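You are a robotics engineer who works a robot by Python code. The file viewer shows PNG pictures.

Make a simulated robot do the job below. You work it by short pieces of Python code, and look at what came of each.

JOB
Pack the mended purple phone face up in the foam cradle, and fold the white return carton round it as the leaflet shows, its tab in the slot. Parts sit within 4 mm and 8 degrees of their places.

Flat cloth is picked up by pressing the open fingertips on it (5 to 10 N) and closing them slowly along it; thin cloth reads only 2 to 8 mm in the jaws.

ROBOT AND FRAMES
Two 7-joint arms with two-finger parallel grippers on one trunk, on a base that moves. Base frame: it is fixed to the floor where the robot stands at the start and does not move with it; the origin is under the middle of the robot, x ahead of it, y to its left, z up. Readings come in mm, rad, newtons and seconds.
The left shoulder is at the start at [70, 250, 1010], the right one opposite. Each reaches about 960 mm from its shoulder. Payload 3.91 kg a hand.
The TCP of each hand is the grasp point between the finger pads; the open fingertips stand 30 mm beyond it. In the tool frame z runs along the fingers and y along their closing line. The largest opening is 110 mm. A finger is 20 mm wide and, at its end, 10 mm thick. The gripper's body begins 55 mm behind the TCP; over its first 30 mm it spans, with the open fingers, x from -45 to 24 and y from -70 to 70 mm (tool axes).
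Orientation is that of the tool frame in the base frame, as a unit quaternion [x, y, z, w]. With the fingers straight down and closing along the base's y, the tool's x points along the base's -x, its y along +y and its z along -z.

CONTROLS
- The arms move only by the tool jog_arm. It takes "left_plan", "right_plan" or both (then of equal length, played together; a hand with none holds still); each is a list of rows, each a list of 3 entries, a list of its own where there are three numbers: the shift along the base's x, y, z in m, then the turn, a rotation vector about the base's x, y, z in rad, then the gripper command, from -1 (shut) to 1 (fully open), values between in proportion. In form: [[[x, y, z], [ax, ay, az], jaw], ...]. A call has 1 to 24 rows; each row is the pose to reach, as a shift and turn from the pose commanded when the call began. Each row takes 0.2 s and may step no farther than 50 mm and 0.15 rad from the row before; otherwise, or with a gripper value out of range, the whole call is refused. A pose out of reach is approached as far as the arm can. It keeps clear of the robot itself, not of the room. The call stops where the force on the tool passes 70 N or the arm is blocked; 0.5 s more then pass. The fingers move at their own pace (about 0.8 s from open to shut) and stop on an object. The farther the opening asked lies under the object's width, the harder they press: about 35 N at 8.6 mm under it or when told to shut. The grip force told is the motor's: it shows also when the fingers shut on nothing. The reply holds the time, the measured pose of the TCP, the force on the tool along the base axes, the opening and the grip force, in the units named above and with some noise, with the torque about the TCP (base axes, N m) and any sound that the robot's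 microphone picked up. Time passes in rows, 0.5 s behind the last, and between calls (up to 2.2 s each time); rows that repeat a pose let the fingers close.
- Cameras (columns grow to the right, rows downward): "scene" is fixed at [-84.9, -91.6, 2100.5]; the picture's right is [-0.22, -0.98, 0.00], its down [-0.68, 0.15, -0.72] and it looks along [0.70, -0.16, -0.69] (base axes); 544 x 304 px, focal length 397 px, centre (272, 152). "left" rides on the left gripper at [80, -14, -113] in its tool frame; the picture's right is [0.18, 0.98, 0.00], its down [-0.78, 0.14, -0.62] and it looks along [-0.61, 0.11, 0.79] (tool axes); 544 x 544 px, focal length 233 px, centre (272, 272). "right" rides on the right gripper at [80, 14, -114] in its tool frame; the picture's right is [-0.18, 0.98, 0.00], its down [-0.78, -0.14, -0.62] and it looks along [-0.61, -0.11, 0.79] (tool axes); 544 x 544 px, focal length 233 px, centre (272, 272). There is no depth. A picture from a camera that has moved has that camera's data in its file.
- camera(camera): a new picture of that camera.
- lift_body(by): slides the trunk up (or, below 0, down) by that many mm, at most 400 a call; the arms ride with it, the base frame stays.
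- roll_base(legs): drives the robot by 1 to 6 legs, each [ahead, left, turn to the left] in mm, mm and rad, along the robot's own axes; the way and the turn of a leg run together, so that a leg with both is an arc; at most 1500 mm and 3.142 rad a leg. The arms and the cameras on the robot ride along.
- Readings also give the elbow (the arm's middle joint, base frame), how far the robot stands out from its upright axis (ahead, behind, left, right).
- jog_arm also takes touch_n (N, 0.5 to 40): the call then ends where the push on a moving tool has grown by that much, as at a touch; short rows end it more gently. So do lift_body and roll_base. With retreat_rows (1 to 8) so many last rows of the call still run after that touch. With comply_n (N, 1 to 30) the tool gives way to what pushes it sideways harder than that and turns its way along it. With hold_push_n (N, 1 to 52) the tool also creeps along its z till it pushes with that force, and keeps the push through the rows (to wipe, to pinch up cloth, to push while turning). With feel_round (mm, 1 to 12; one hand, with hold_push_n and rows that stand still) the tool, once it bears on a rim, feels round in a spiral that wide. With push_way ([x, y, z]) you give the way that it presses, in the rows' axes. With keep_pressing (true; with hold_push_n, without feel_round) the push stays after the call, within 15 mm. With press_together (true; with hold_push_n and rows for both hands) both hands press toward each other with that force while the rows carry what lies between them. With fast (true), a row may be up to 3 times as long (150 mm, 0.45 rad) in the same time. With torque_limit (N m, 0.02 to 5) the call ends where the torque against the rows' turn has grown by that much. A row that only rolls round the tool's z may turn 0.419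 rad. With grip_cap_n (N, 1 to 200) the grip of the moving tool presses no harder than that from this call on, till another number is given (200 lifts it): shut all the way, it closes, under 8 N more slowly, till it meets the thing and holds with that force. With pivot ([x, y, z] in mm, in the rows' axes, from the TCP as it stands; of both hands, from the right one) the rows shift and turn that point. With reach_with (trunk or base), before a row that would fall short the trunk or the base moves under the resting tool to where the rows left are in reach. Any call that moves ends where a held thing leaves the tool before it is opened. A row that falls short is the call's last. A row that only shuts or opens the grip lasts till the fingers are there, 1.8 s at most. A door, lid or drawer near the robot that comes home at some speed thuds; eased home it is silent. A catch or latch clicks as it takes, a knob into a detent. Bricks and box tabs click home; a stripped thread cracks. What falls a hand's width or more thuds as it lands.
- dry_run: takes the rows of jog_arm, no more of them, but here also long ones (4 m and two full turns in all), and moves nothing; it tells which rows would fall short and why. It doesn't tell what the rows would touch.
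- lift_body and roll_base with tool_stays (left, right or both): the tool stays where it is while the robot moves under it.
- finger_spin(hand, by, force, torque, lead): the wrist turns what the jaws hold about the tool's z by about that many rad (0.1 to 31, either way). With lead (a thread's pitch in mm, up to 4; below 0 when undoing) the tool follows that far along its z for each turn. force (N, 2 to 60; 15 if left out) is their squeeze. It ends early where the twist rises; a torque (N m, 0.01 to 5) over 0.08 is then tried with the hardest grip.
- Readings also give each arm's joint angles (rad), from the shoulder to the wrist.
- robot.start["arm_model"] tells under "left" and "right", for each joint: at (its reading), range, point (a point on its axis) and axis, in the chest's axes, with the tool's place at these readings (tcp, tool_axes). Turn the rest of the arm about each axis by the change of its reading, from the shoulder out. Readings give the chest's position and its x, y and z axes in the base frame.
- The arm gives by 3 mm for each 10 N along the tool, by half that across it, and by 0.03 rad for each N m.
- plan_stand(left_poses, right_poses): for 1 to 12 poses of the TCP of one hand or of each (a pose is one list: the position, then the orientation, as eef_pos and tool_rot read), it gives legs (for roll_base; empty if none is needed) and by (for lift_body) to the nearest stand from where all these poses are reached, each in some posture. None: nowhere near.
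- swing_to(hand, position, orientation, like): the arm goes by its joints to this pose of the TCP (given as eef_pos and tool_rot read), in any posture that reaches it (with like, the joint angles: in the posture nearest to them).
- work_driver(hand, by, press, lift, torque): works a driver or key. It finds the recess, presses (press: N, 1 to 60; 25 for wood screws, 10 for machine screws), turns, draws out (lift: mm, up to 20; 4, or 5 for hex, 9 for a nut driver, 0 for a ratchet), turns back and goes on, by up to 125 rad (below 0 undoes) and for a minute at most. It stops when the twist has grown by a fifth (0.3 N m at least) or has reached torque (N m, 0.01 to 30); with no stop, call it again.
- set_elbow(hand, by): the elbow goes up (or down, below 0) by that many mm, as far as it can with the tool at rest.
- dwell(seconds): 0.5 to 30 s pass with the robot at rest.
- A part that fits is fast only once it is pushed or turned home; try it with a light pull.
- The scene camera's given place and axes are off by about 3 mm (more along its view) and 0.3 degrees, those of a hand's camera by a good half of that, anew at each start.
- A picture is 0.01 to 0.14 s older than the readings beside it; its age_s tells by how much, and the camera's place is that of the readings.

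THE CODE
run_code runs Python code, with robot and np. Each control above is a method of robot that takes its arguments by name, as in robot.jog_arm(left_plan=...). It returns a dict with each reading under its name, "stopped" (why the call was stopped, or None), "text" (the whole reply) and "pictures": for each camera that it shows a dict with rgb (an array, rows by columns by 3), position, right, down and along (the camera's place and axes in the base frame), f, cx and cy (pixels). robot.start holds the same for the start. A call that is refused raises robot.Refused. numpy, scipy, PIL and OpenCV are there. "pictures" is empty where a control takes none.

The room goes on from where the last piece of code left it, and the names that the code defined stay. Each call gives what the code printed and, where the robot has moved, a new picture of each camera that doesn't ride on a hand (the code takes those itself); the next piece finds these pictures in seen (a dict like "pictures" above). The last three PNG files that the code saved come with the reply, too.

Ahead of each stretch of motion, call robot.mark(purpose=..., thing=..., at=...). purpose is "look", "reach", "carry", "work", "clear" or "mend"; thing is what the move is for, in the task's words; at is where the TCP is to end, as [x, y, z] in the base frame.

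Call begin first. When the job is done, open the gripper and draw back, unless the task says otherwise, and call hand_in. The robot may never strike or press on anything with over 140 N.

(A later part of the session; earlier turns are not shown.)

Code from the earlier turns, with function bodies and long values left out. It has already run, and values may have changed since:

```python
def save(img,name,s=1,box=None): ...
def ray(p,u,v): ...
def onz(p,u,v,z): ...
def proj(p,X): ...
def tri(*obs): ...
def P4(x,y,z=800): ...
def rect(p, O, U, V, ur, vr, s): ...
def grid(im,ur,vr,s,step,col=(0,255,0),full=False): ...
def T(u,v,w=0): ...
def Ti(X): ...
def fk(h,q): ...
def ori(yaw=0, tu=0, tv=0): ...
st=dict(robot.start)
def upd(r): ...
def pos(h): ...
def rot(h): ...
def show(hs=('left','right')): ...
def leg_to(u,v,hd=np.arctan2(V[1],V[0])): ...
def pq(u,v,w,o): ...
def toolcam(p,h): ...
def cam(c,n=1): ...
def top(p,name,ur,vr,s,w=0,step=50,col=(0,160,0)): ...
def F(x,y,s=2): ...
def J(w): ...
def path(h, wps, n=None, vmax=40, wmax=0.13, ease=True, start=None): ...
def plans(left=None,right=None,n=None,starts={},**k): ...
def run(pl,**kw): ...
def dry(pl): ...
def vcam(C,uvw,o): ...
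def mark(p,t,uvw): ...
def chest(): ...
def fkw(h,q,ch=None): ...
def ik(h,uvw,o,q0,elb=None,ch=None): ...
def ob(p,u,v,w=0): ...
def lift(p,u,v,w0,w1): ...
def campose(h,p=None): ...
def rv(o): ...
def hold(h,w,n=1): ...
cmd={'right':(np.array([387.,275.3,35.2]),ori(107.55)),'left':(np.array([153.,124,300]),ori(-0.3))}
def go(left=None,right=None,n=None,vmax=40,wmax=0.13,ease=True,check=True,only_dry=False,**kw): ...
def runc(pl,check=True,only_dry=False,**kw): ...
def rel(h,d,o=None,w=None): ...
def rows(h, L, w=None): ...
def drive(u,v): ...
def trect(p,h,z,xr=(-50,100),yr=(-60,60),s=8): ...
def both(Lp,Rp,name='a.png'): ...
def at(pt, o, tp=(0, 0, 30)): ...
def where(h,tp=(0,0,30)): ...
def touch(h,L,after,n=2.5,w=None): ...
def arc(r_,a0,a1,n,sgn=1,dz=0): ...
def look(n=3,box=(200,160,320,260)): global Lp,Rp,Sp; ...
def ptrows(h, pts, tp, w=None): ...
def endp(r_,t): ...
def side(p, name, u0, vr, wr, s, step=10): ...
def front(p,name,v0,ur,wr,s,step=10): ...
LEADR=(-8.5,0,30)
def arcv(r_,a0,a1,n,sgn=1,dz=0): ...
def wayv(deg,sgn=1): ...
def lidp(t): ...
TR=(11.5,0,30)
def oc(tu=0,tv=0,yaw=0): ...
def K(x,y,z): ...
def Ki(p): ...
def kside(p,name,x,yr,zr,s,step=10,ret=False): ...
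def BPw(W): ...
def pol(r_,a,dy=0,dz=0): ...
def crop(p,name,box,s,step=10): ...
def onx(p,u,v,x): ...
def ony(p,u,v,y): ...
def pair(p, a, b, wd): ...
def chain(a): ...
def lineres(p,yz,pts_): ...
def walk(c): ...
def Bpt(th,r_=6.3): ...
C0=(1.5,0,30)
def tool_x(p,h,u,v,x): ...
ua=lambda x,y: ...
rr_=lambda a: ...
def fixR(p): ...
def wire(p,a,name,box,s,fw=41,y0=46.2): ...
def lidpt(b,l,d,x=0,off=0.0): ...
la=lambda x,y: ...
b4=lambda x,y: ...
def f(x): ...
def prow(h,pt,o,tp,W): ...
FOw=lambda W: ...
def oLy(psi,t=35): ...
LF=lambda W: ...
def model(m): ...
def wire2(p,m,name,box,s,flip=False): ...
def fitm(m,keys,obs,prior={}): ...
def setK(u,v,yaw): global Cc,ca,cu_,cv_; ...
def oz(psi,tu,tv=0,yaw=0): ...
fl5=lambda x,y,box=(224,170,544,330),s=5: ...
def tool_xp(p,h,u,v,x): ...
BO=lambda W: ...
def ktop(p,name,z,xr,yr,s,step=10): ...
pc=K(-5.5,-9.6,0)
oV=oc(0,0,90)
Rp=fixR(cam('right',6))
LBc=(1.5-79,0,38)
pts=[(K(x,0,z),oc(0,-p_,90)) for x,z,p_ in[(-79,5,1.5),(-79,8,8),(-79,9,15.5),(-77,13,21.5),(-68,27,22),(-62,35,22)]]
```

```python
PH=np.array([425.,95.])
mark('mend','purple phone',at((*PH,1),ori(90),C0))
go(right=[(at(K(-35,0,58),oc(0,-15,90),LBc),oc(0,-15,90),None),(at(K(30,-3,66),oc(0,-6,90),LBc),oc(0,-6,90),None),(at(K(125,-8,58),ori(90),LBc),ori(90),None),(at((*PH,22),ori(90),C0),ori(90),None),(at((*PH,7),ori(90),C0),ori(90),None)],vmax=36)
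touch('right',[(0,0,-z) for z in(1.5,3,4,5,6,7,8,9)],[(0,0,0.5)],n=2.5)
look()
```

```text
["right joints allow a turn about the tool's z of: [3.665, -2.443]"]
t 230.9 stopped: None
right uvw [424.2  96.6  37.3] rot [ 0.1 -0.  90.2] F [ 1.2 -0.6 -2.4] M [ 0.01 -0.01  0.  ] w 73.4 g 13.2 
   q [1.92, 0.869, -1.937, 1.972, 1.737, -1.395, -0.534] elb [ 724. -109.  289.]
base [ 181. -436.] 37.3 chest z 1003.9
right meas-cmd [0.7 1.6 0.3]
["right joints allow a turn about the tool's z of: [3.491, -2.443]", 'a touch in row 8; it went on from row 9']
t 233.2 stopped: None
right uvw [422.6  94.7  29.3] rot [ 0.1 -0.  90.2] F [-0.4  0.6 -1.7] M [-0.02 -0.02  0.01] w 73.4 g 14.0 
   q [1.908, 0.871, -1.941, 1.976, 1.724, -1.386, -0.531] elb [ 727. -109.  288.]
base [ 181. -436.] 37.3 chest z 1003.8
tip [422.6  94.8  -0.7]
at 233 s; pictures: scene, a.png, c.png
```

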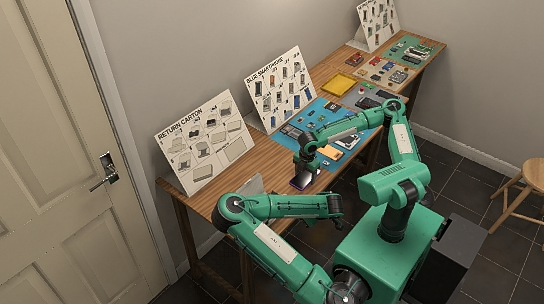

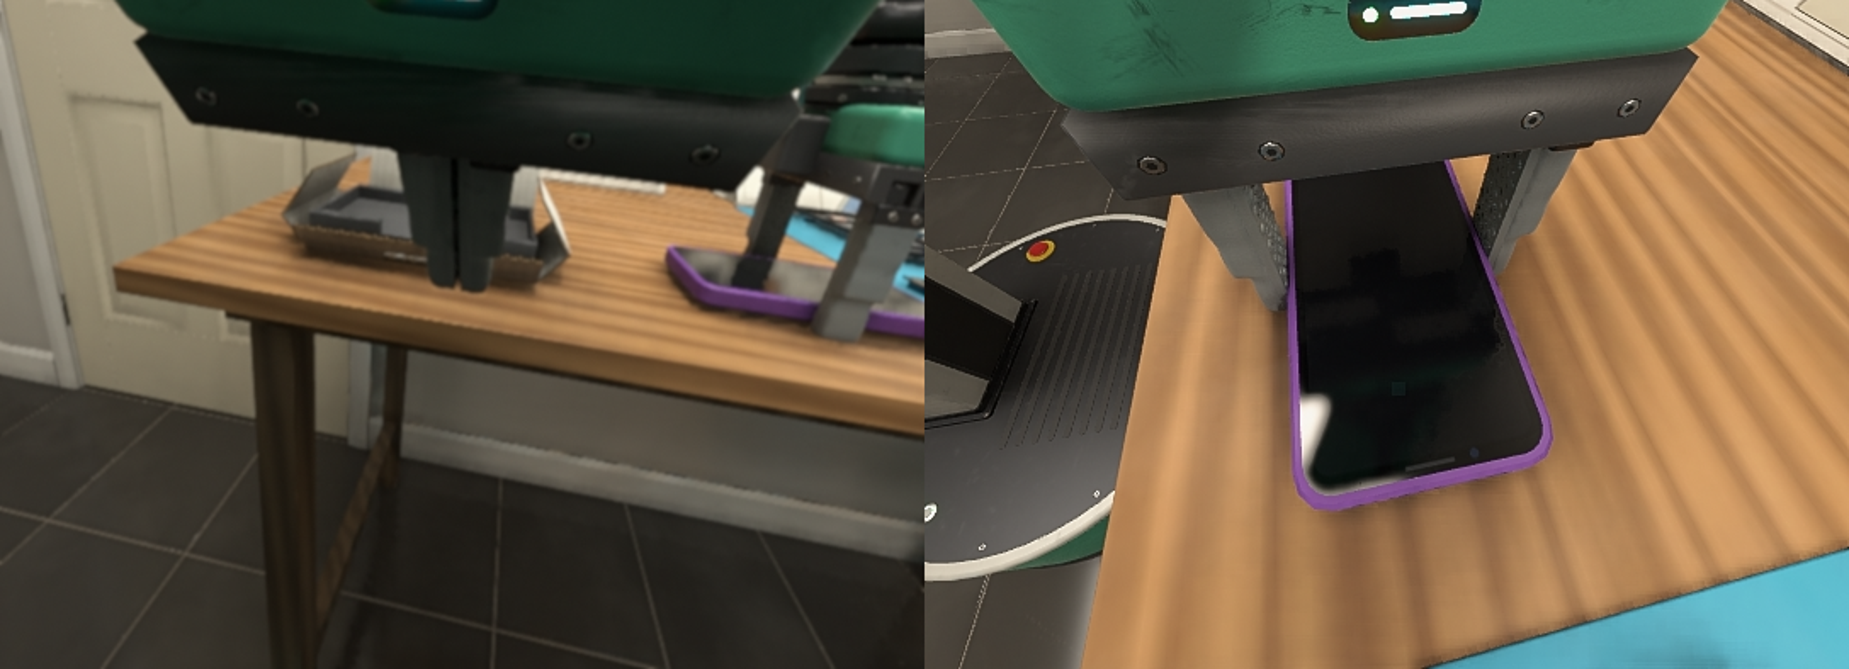

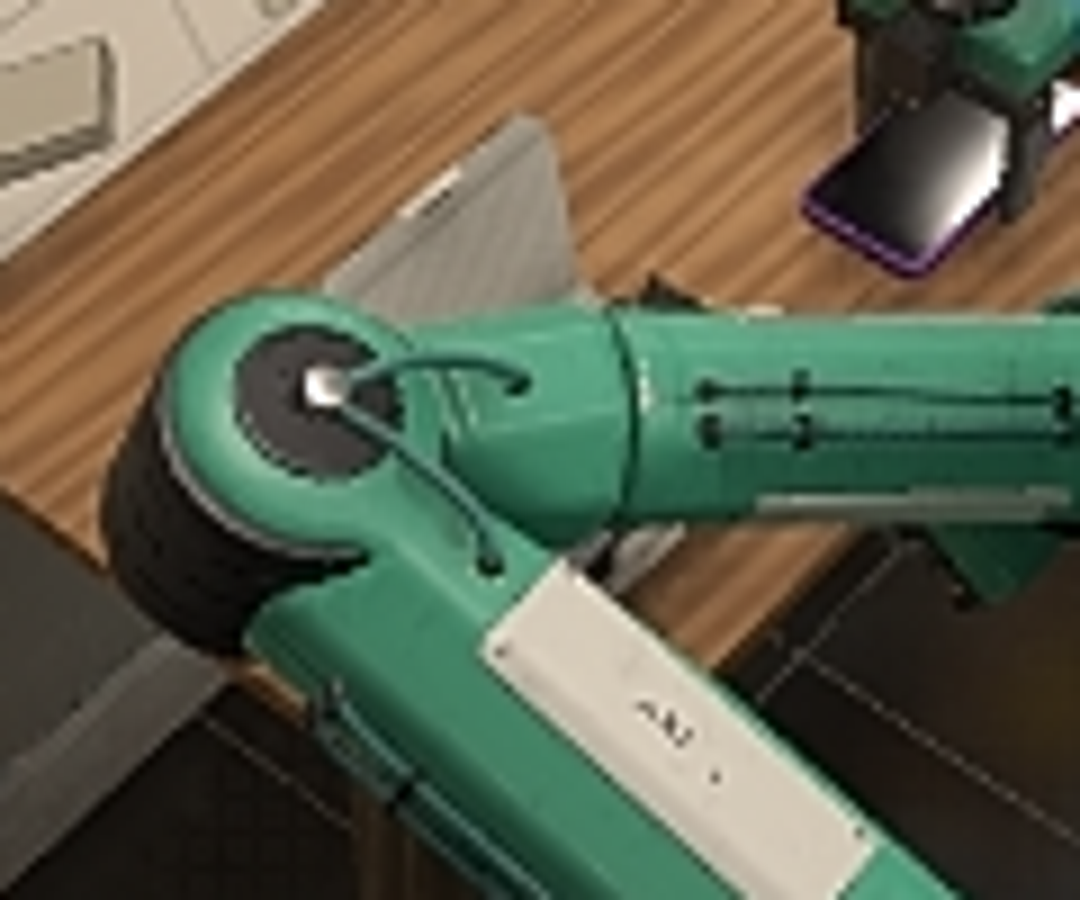

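```python
runc({'right':rows('right',[(0,0,0.2)]*2)},grip_cap_n=1)
runc({'right':rows('right',[((0,0,0),None,82)])},grip_cap_n=200)
if st['right_grip_width']>79:
    mark('mend','foam cradle',at(K(-5,0,10),oc(0,0,90),C0))
    oV=oc(0,0,90)
    go(right=[(at((422,95,30),oV,C0),oV,82),(at((350,99,78),oV,C0),oV,82),(at(K(50,0,78),oV,C0),oV,82),(at(K(-5,0,36),oV,C0),oV,82)],vmax=44)
look();Rp=fixR(cam('right',6));ktop(Rp,'b.png',26,(-90,120),(-80,80),6)
```

```text
["right joints allow a turn about the tool's z of: [3.491, -2.443]"]
t 233.9 stopped: None
right uvw [425.4  94.7  31.3] rot [ 0.2  0.1 90.2] F [-0.6  0.6 -2.1] M [-0.03  0.01 -0.02] w 73.8 g 3.7 
   q [1.909, 0.874, -1.939, 1.976, 1.728, -1.388, -0.534] elb [ 730. -113.  282.]
base [ 181. -436.] 37.3 chest z 1003.9
right meas-cmd [2.7 0.1 1.3]
["right joints allow a turn about the tool's z of: [3.491, -2.443]"]
t 234.5 stopped: None
right uvw [422.9  93.5  30.7] rot [ 0.  -0.3 90.1] F [0.8 0.2 0.7] M [-0.01 -0.    0.  ] w 81.8 g 0.0 
   q [1.909, 0.871, -1.941, 1.979, 1.721, -1.389, -0.527] elb [ 726. -110.  286.]
base [ 181. -436.] 37.3 chest z 1003.9
right meas-cmd [ 0.3 -1.1  0.7]
["right joints allow a turn about the tool's z of: [3.665, -2.793]"]
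t 237.4 stopped: None
right uvw [163.9 106.7  68.7] rot [ 0.  -0.3 90.1] F [ 0.5 -0.2  0.6] M [0.01 0.03 0.01] w 81.8 g 0.1 
   q [1.902, 0.253, -1.827, 1.686, 1.868, -1.374, -0.218] elb [515.   7. 326.]
base [ 181. -436.] 37.3 chest z 1003.2
right meas-cmd [ 0.4 -0.2  2.7]
at 237 s; pictures: scene, a.png, c.png, b.png
```

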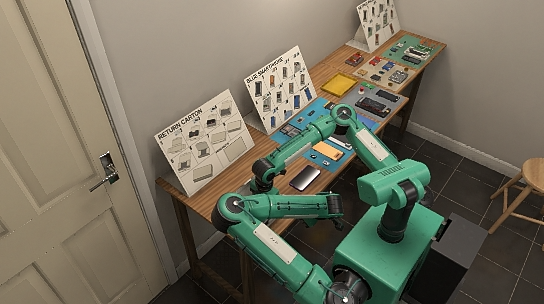

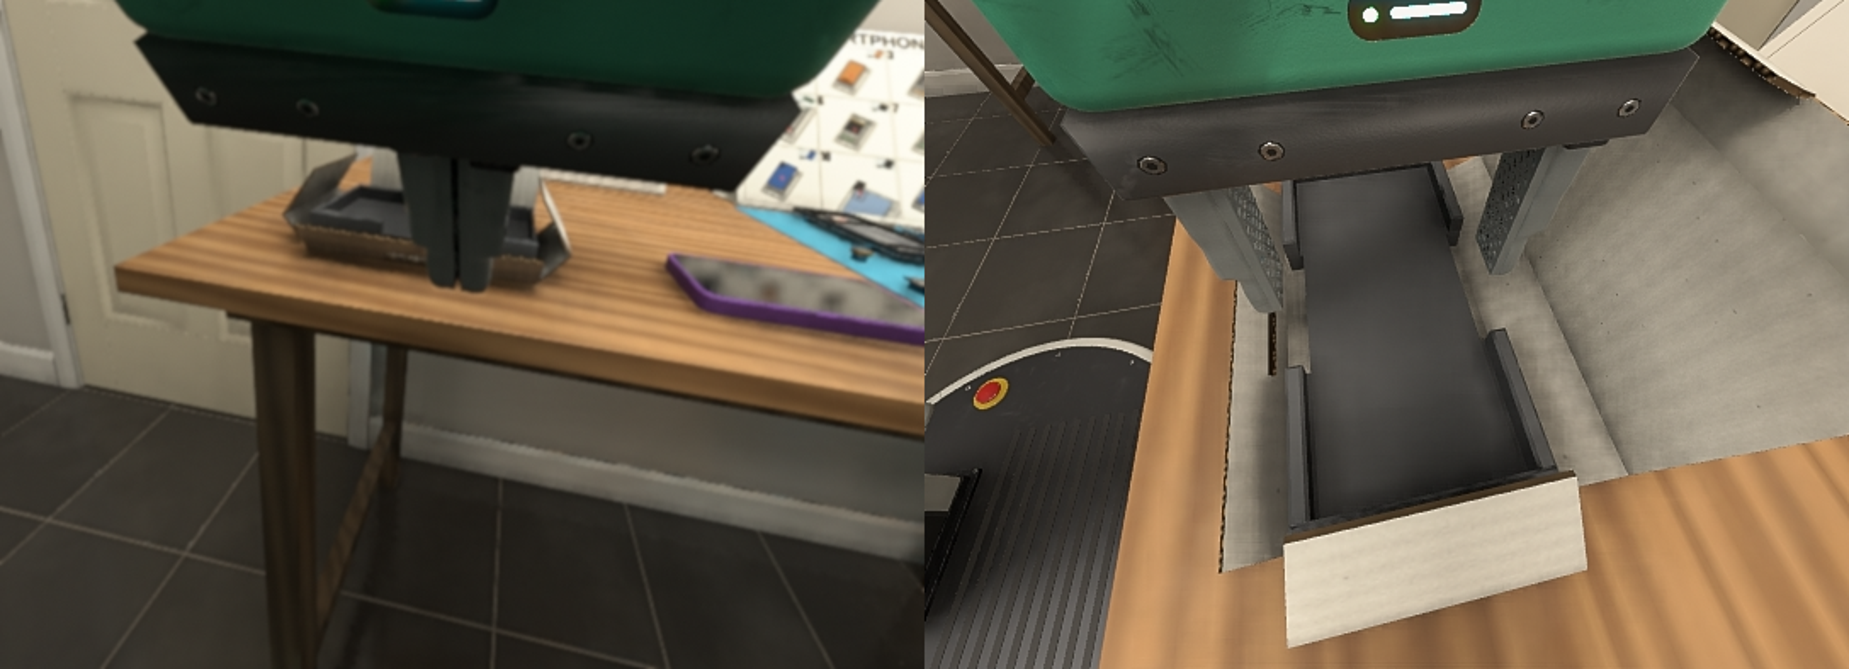

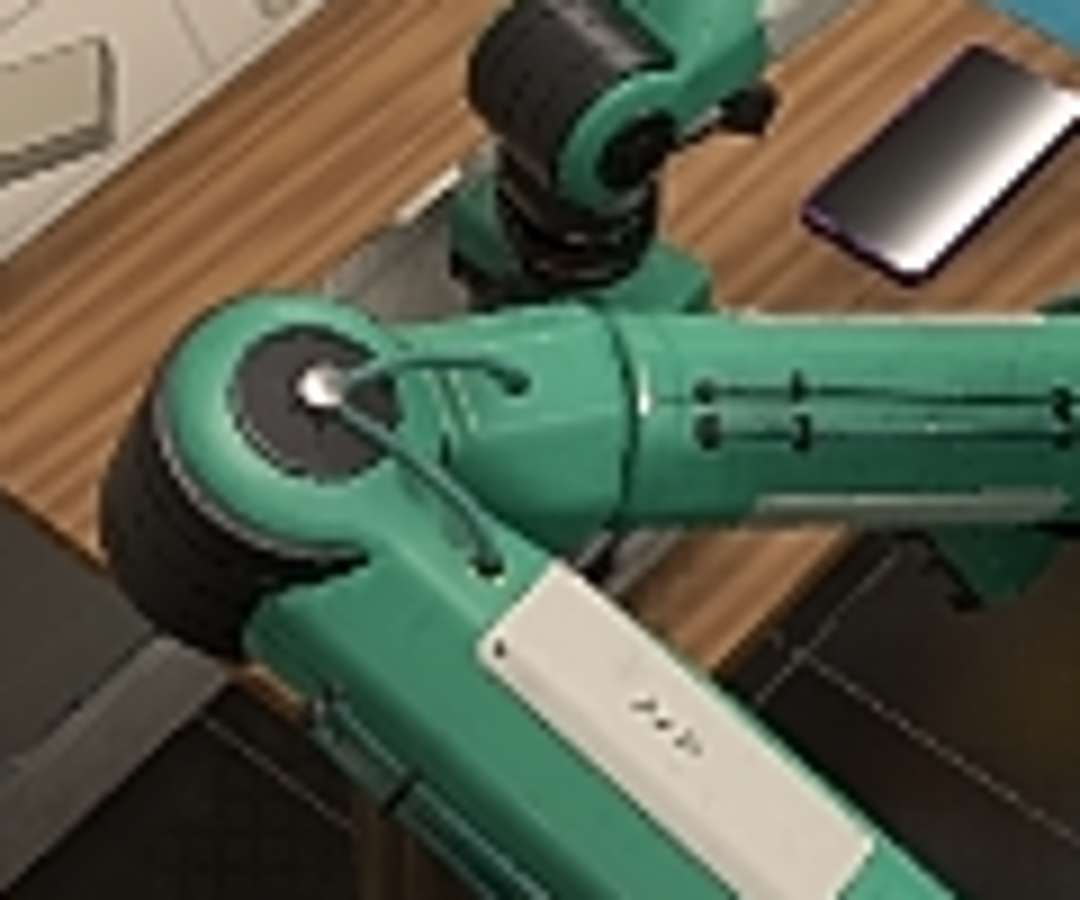

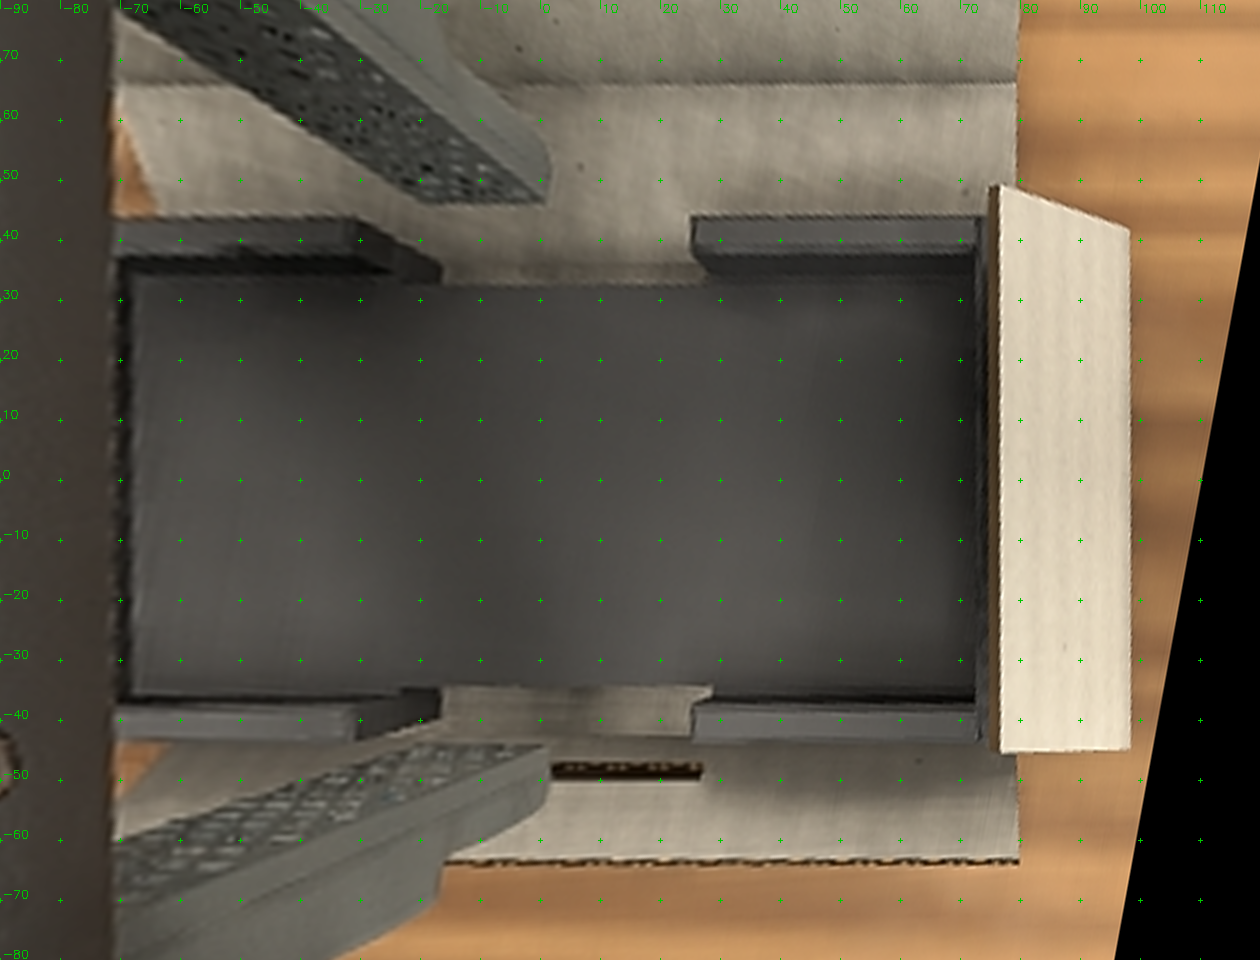

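```python
pc=K(-3.2,0.3,0);setK(pc[0],pc[1],0.3)
r=runc({'right':ptrows('right',[(K(0,0,28),oV,80),(K(0,0,17),),(K(0,0,10),),(K(0,0,8),),(K(0,0,8),None,60)],C0)},grip_cap_n=12)
tz=Ki(where('right',C0));print(tz.round(1))
LBc=(1.5-79,0,30+tz[2]-2)
if 66<st['right_grip_width']<76:
    pts=[(K(x,0,z),oc(0,-p_,90)) for x,z,p_ in[(-79,5,1.5),(-79,8,8),(-79,9,15.5),(-77,13,21.5),(-68,27,22),(-62,35,22)]]
    mark('mend','foam cradle',(400,225,38))
    r=runc({'right':ptrows('right',pts,LBc)})
look()
```

```text
["right joints allow a turn about the tool's z of: [3.665, -2.793]"]
t 239.4 stopped: None
right uvw [167.7 107.7  38.1] rot [-0.2 -0.1 90.2] F [-0.4 -0.6 -0.6] M [0.02 0.01 0.  ] w 71.3 g 10.3 
   q [1.859, 0.255, -1.85, 1.695, 1.824, -1.342, -0.209] elb [515.   9. 311.]
base [ 181. -436.] 37.3 chest z 1003.2
right meas-cmd [2.4 0.4 0.1]
[2.5 0.3 8.1]
["right joints allow a turn about the tool's z of: [3.491, -2.793]"]
t 241.1 stopped: None
right uvw [163.9 107.7  97.7] rot [-17.2 -17.8  89. ] F [ 0.5 -0.4 -0.2] M [-0.04  0.    0.05] w 71.3 g 10.0 
   q [2.004, 0.056, -1.911, 1.531, 1.934, -1.677, -0.236] elb [440.   1. 361.]
base [ 181. -436.] 37.3 chest z 1002.2
right meas-cmd [0.8 0.5 0.2]
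at 241 s; pictures: scene, a.png, c.png
```

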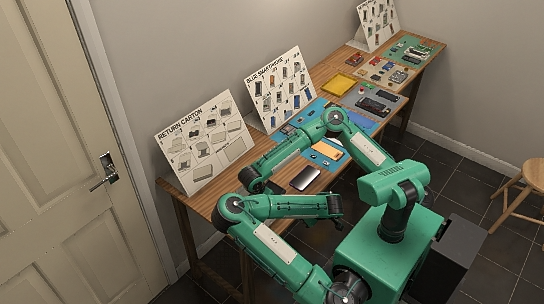

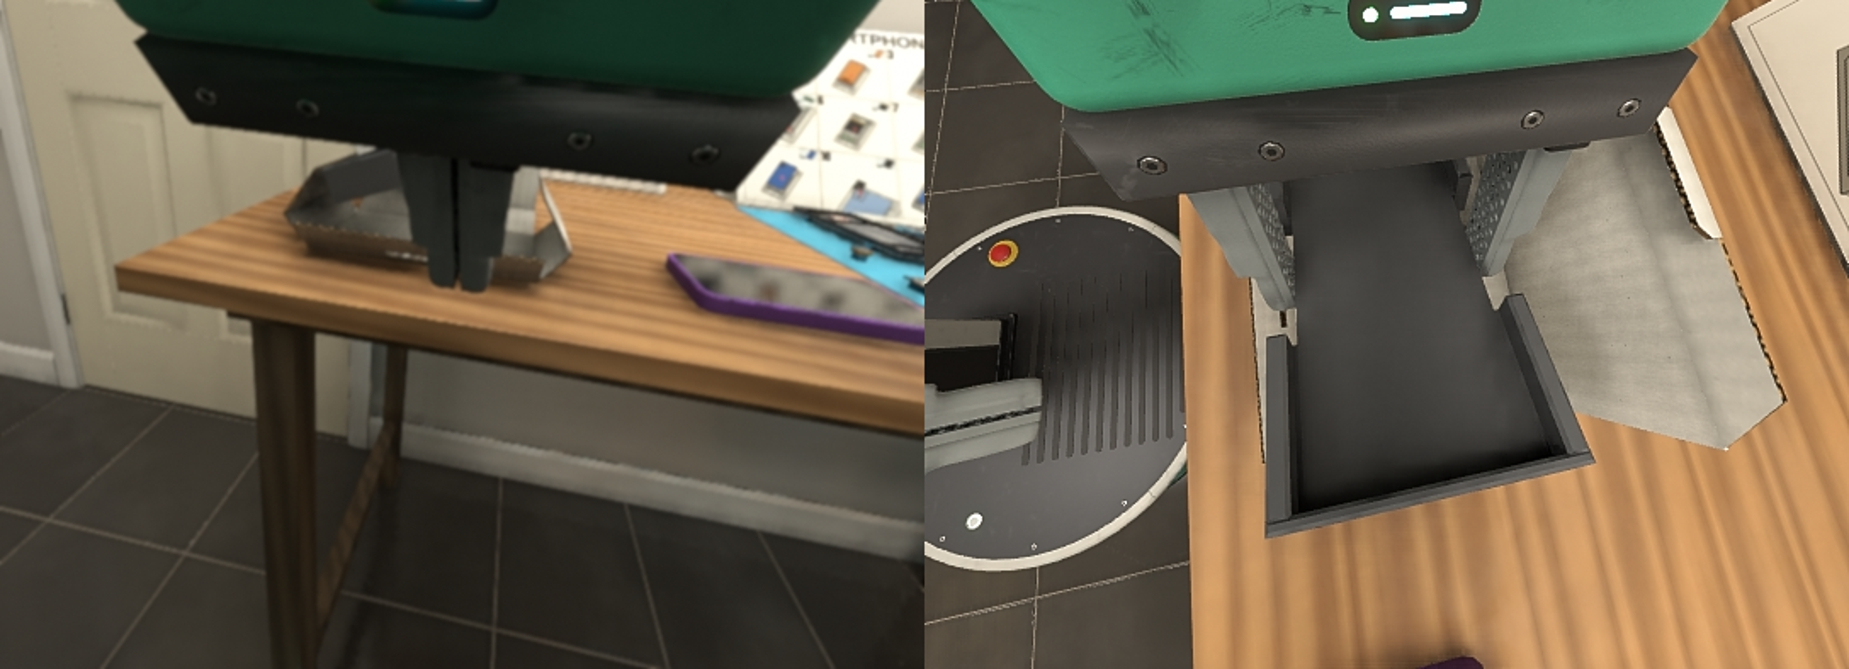

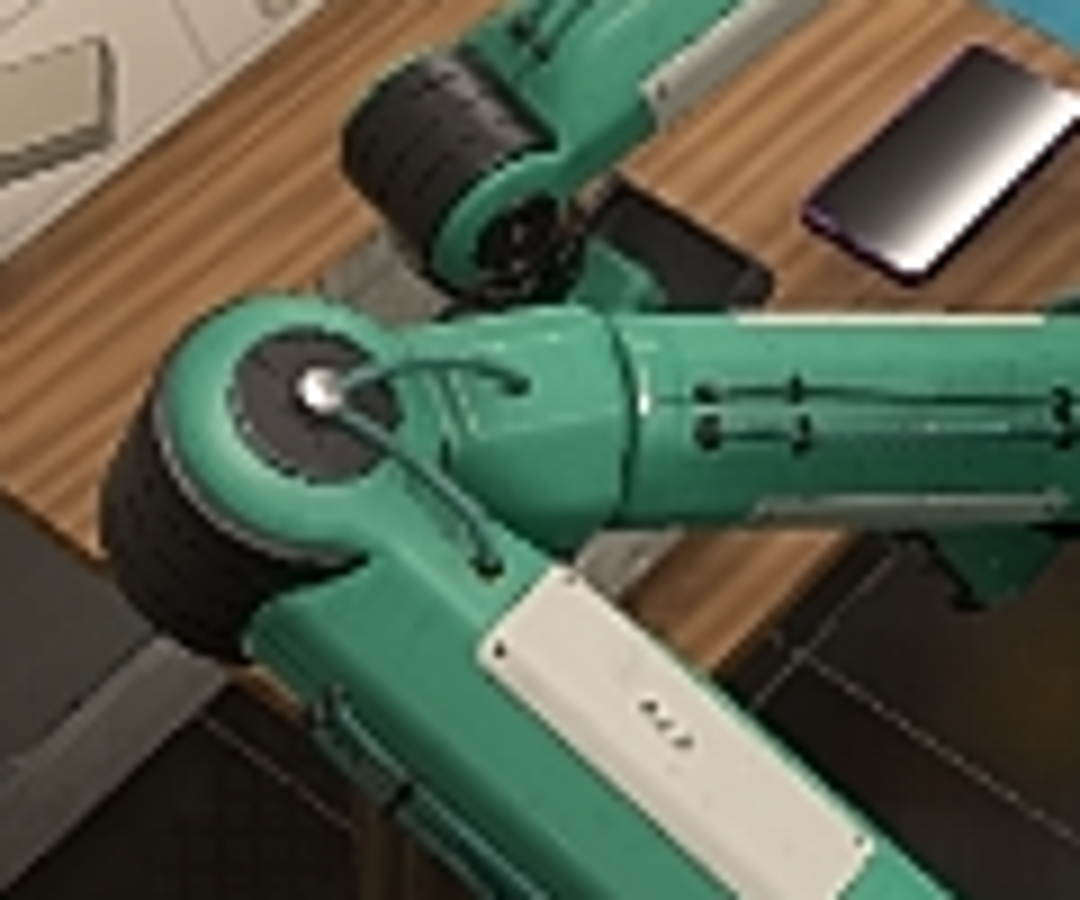

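```python
CR=np.array([418.,205.]);oA=oc(35)
Rw=[(at(K(-35,0,58),oc(0,-15,90),LBc),oc(0,-15,90),None),(at(K(30,0,67),oc(0,-6,90),LBc),oc(0,-6,90),None),(at(K(115,15,62),ori(90),LBc),ori(90),None),(at((CR[0]-4,CR[1]-10,34),ori(90),C0),ori(90),None),(at((*CR,12),ori(90),C0),ori(90),None)]
Lw=[((185,-45,76),oA,0),(at(K(-42,-75,42),oA,TR),oA,0),(at(K(-50,-24,24),oA,TR),oA,0),(at(K(-50,-18,8),oA,TR),oA,0)]
go(left=Lw,right=Rw,vmax=36)
look();print(Ki(where('left',TR)).round(1))
```

```text
["left joints allow a turn about the tool's z of: [5.236, -1.745]", "right joints allow a turn about the tool's z of: [3.84, -2.269]"]
t 243.8 stopped: None
left uvw [118.2  81.1  38.9] rot [35.4  0.1  0.4] F [ 0.9 -0.3  0.2] M [-0.    0.01 -0.01] w 0.5 g 0.0 
   q [1.869, 0.487, -1.897, 2.22, 1.049, -1.393, 1.843] elb [-235.  -15.  300.]
right uvw [418.  205.9  41.3] rot [-0.2 -0.2 90.1] F [-0.  -0.2 -0.3] M [0. 0. 0.] w 71.3 g 9.9 
   q [1.861, 0.689, -1.915, 1.581, 1.789, -1.417, -0.742] elb [671. -60. 288.]
base [ 181. -436.] 37.3 chest z 1002.4
left meas-cmd [ 1.3 -0.2 -0.3]
right meas-cmd [ 1.5  0.9 -0.7]
[-48.7 -18.    7.8]
at 244 s; pictures: scene, a.png, c.png
```

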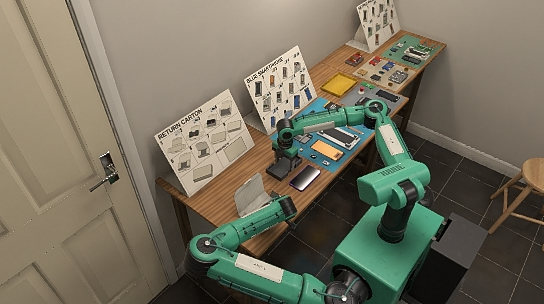

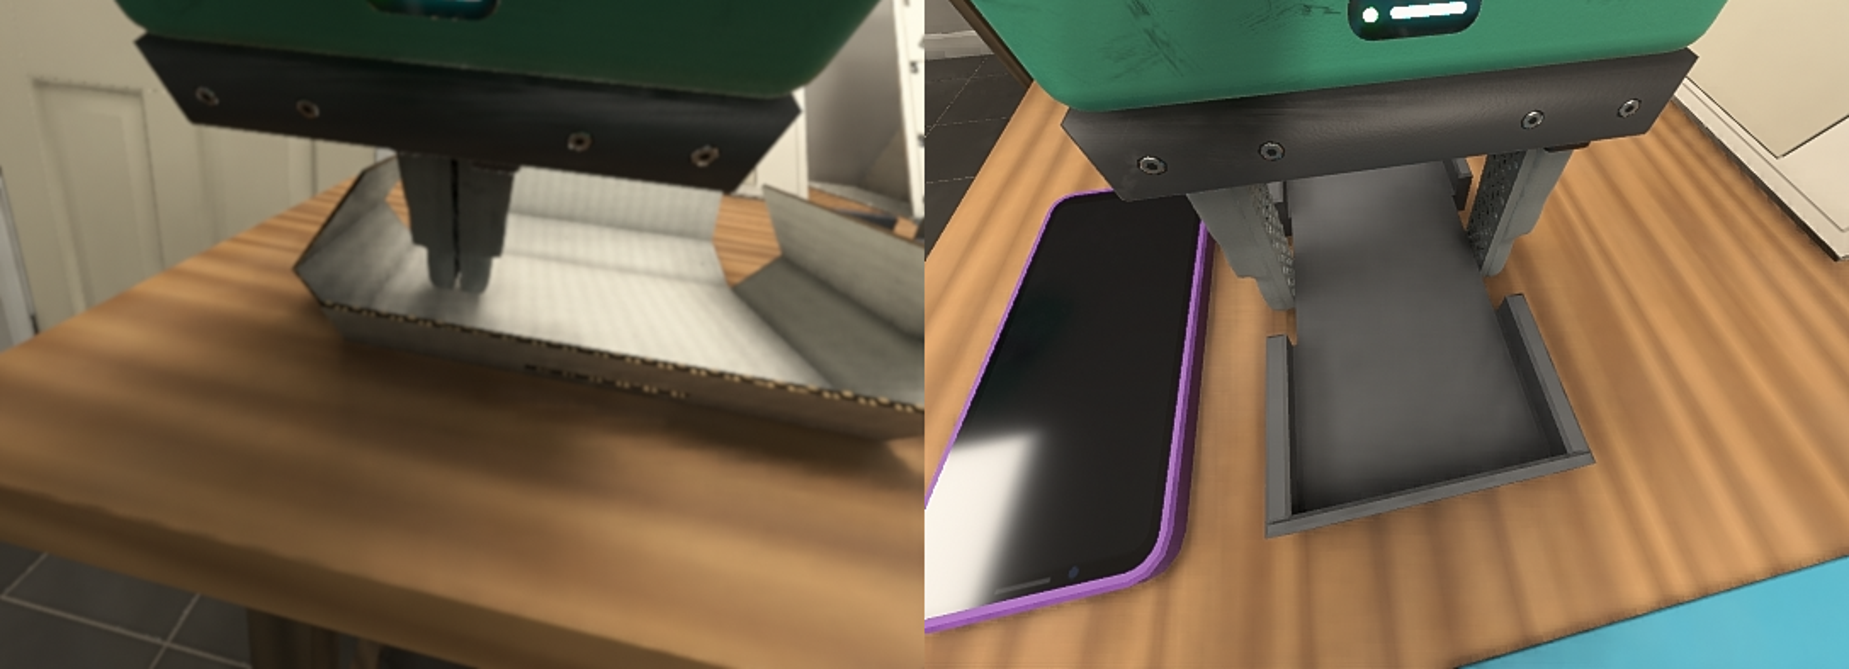

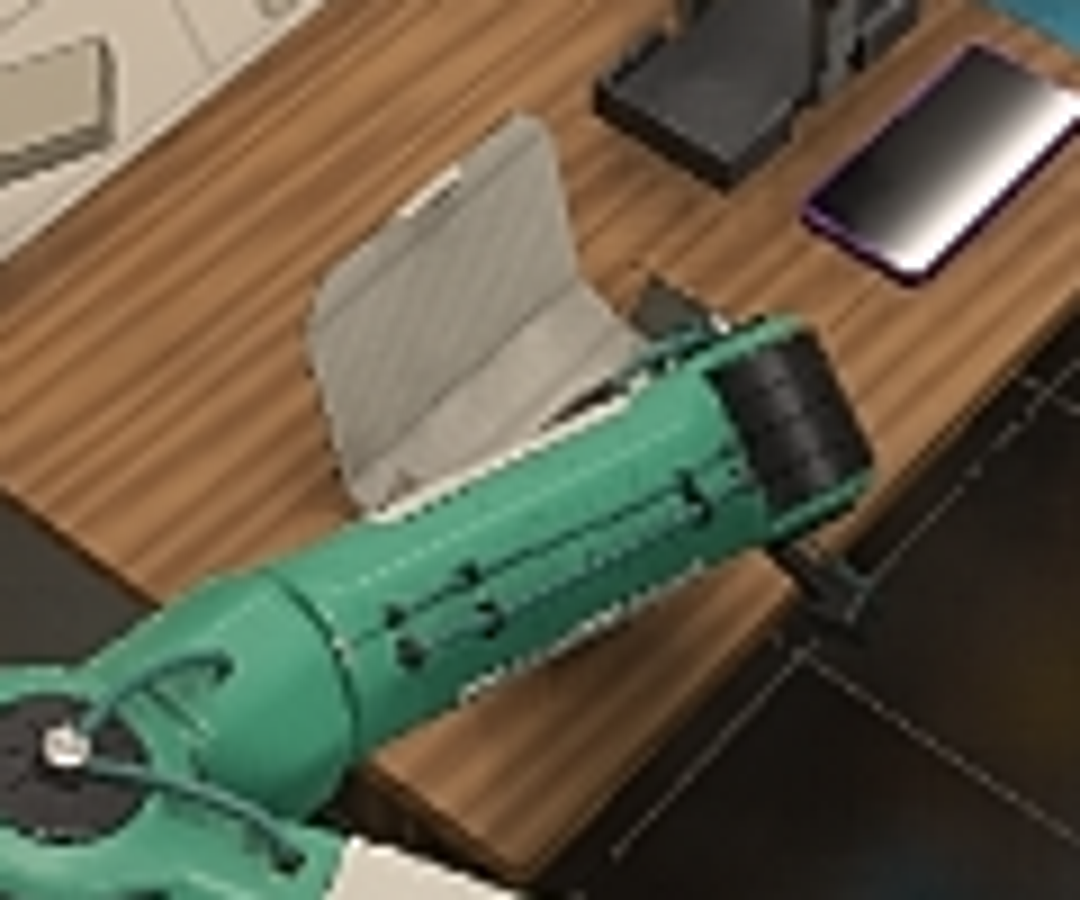

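```python
def hold(h,n): return rows(h,[(0,0,0)]*n)
def goh(h,W,other,**kw):
    k2={k:kw.pop(k) for k in('vmax','wmax','n') if k in kw}
    pl=plans(**{h:W},starts=cmd,**k2);pl[other]=hold(other,len(pl[h]));return runc(pl,**kw)
runc({'right':rows('right',[(0,0,-2.5),(0,0,-4.6),(0,0,-5.6),((0,0,-5.6),None,80)]),'left':rows('left',[(0,0,-4),(0,0,-7),(0,0,-9.5),(0,0,-10.5)])},grip_cap_n=200)
CRp=where('right',C0);print(CRp)
if st['right_grip_width']>77:
    mark('mend','right side wall of the white return carton',at(K(60,5,5),oV,LEADR))
    goh('right',[(at((*CR,34),oV,C0),oV,80),(at((385,185,42),oV,C0),oV,20),(at(K(140,25,38),oV,LEADR),oV,0),(at(K(109,5,16),oV,LEADR),oV,0)],'left',vmax=36)
look();print(Ki(where('right',LEADR)).round(1));Rp=fixR(cam('right',6));ktop(Rp,'b.png',22.7,(-20,160),(-80,80),6)
```

```text
["left joints allow a turn about the tool's z of: [5.236, -1.745]", "right joints allow a turn about the tool's z of: [3.84, -2.269]"]
t 245.3 stopped: None
right uvw [417.1 204.2  36.7] rot [ 0.2 -0.1 90. ] F [-0.2  0.4 -0.3] M [-0.02 -0.01 -0.03] w 79.6 g 0.1 
   q [1.85, 0.695, -1.915, 1.587, 1.78, -1.403, -0.74] elb [677. -58. 285.]
left uvw [117.8  79.   30.9] rot [35.5  0.1  0.5] F [-2.9  0.2 10.1] M [ 0.09  0.1  -0.01] w 0.5 g 0.0 
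   q [1.854, 0.482, -1.904, 2.22, 1.025, -1.396, 1.855] elb [-231.  -10.  300.]
base [ 181. -436.] 37.3 chest z 1003.5
right meas-cmd [ 0.6 -0.8  0.3]
left meas-cmd [ 0.8 -2.2  2.2]
[418.546 204.293   6.698]
["left joints allow a turn about the tool's z of: [5.236, -1.745]", "right joints allow a turn about the tool's z of: [3.665, -2.618]"]
t 247.1 stopped: None
right uvw [283.9 114.3  48. ] rot [ 0.1 -0.2 90.4] F [ 0.5 -0.3  0. ] M [0.03 0.   0.03] w 0.0 g 27.7 
   q [1.901, 0.527, -1.888, 1.834, 1.808, -1.36, -0.351] elb [618. -27. 313.]
left uvw [117.8  79.   30.9] rot [35.7 -0.   0.4] F [ 0.6 -0.2  9.6] M [ 0.06 -0.04  0.05] w 0.5 g 0.0 
   q [1.854, 0.483, -1.904, 2.222, 1.023, -1.393, 1.854] elb [-234.  -11.  300.]
base [ 181. -436.] 37.3 chest z 1003.4
right meas-cmd [-0.4  1.4  2. ]
left meas-cmd [ 0.8 -2.2  2.2]
[108.6   6.5  18. ]
at 247 s; pictures: scene, a.png, c.png, b.png
```

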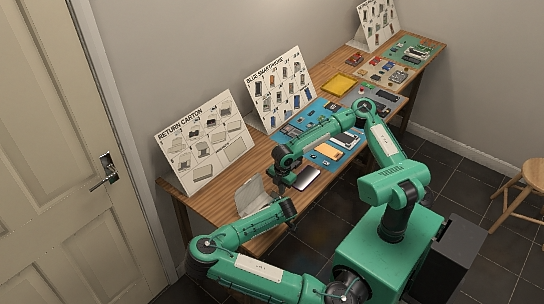

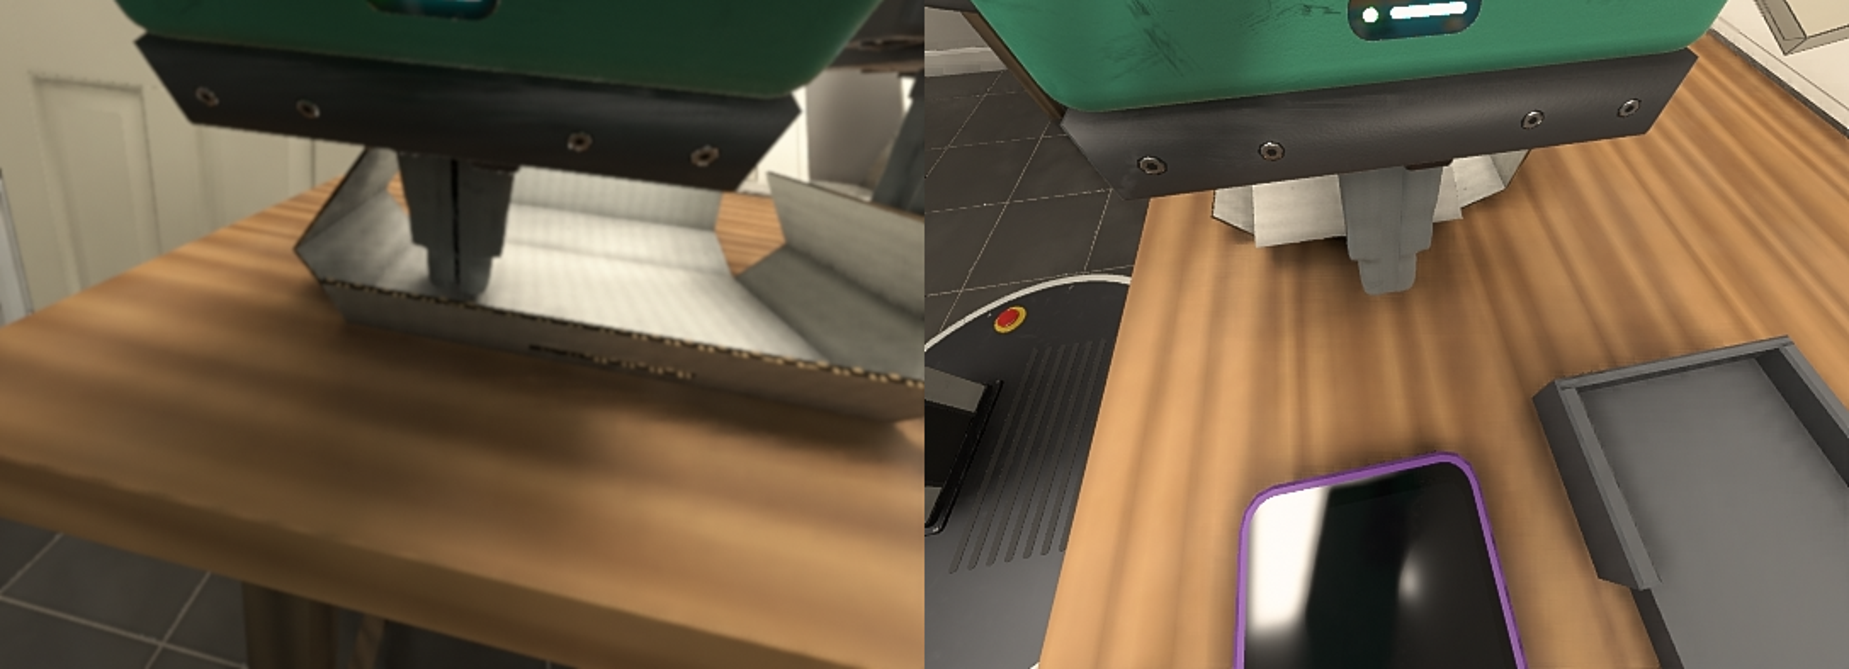

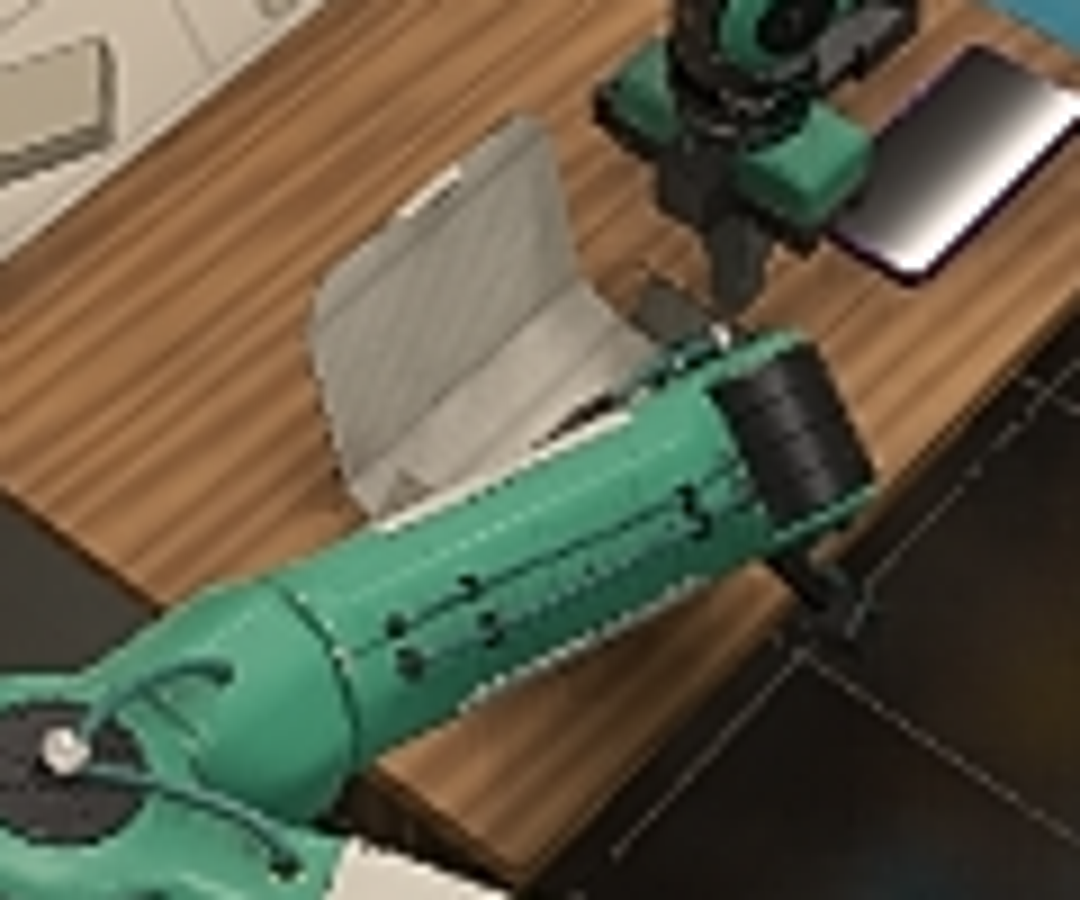

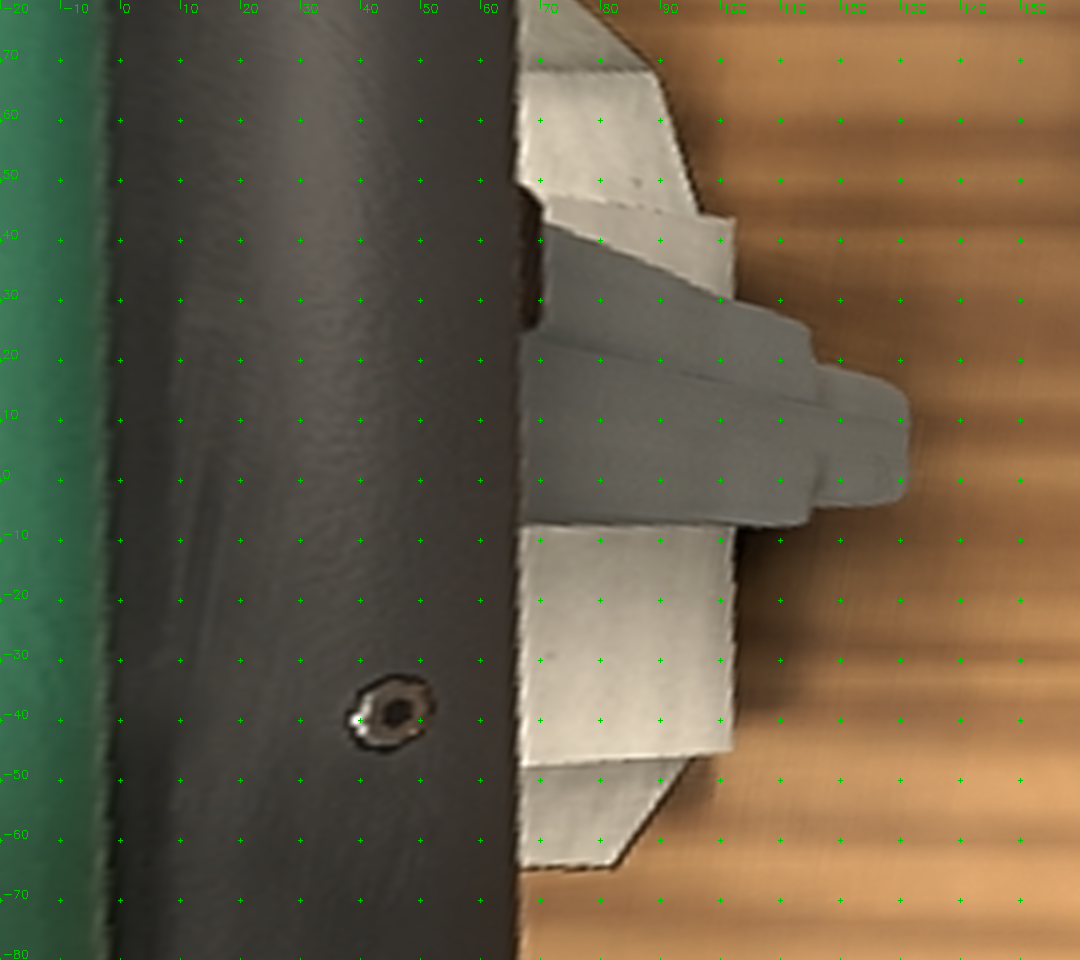

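```python
pts=[(K(x,5,z),oV,0) for x,z in[(102,15),(97,19),(90,22),(82.5,23),(74,22.5),(67.5,17.5),(63,11.5),(61,6.5),(60.7,5.5)]]
Rr=ptrows('right',pts,LEADR);runc({'right':Rr,'left':hold('left',len(Rr))});print(Ki(where('right',LEADR)).round(1))
La=cam('left',3);Ra=cam('right',3)
pts=[(K(x,5,z),oV,0) for x,z in[(64,13),(76,25),(90,34),(95,44)]]
Rr=ptrows('right',pts,LEADR);runc({'right':Rr,'left':hold('left',len(Rr))})
look();both(La,Ra,'b.png')
```

```text
["left joints allow a turn about the tool's z of: [5.236, -1.745]", "right joints allow a turn about the tool's z of: [3.665, -2.618]"]
t 249.2 stopped: None
right uvw [236.9 112.9  36.6] rot [ 0.   0.  90.5] F [-0.   0.1  2. ] M [-0.01  0.03  0.  ] w 0.0 g 27.4 
   q [1.878, 0.417, -1.881, 1.785, 1.808, -1.337, -0.291] elb [578. -10. 312.]
left uvw [117.6  79.   30.9] rot [35.7 -0.2  0.4] F [0.4 0.1 9.9] M [ 0.07 -0.01 -0.03] w 0.5 g 0.0 
   q [1.854, 0.483, -1.904, 2.222, 1.023, -1.391, 1.854] elb [-234.  -11.  300.]
base [ 181. -436.] 37.3 chest z 1003.4
right meas-cmd [0.9 0.2 1.1]
left meas-cmd [ 0.7 -2.2  2.2]
[61.6  5.2  6.6]
["left joints allow a turn about the tool's z of: [5.236, -1.745]", "right joints allow a turn about the tool's z of: [3.665, -2.618]"]
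t 250.6 stopped: None
right uvw [271.8 112.5  74.7] rot [ 0.2  0.1 90.6] F [ 1.  -0.3  0.2] M [ 0.02 -0.01 -0.02] w 0.0 g 27.3 
   q [1.925, 0.506, -1.848, 1.817, 1.847, -1.401, -0.342] elb [613. -31. 326.]
left uvw [117.6  79.   30.9] rot [35.7 -0.   0.4] F [ 0.3  0.3 10. ] M [ 0.08 -0.03  0.  ] w 0.5 g 0.1 
   q [1.854, 0.483, -1.904, 2.222, 1.023, -1.393, 1.854] elb [-234.  -11.  300.]
base [ 181. -436.] 37.3 chest z 1003.4
right meas-cmd [ 1.6 -0.3  0.7]
left meas-cmd [ 0.7 -2.2  2.2]
at 251 s; pictures: scene, a.png, c.png, b.png
```

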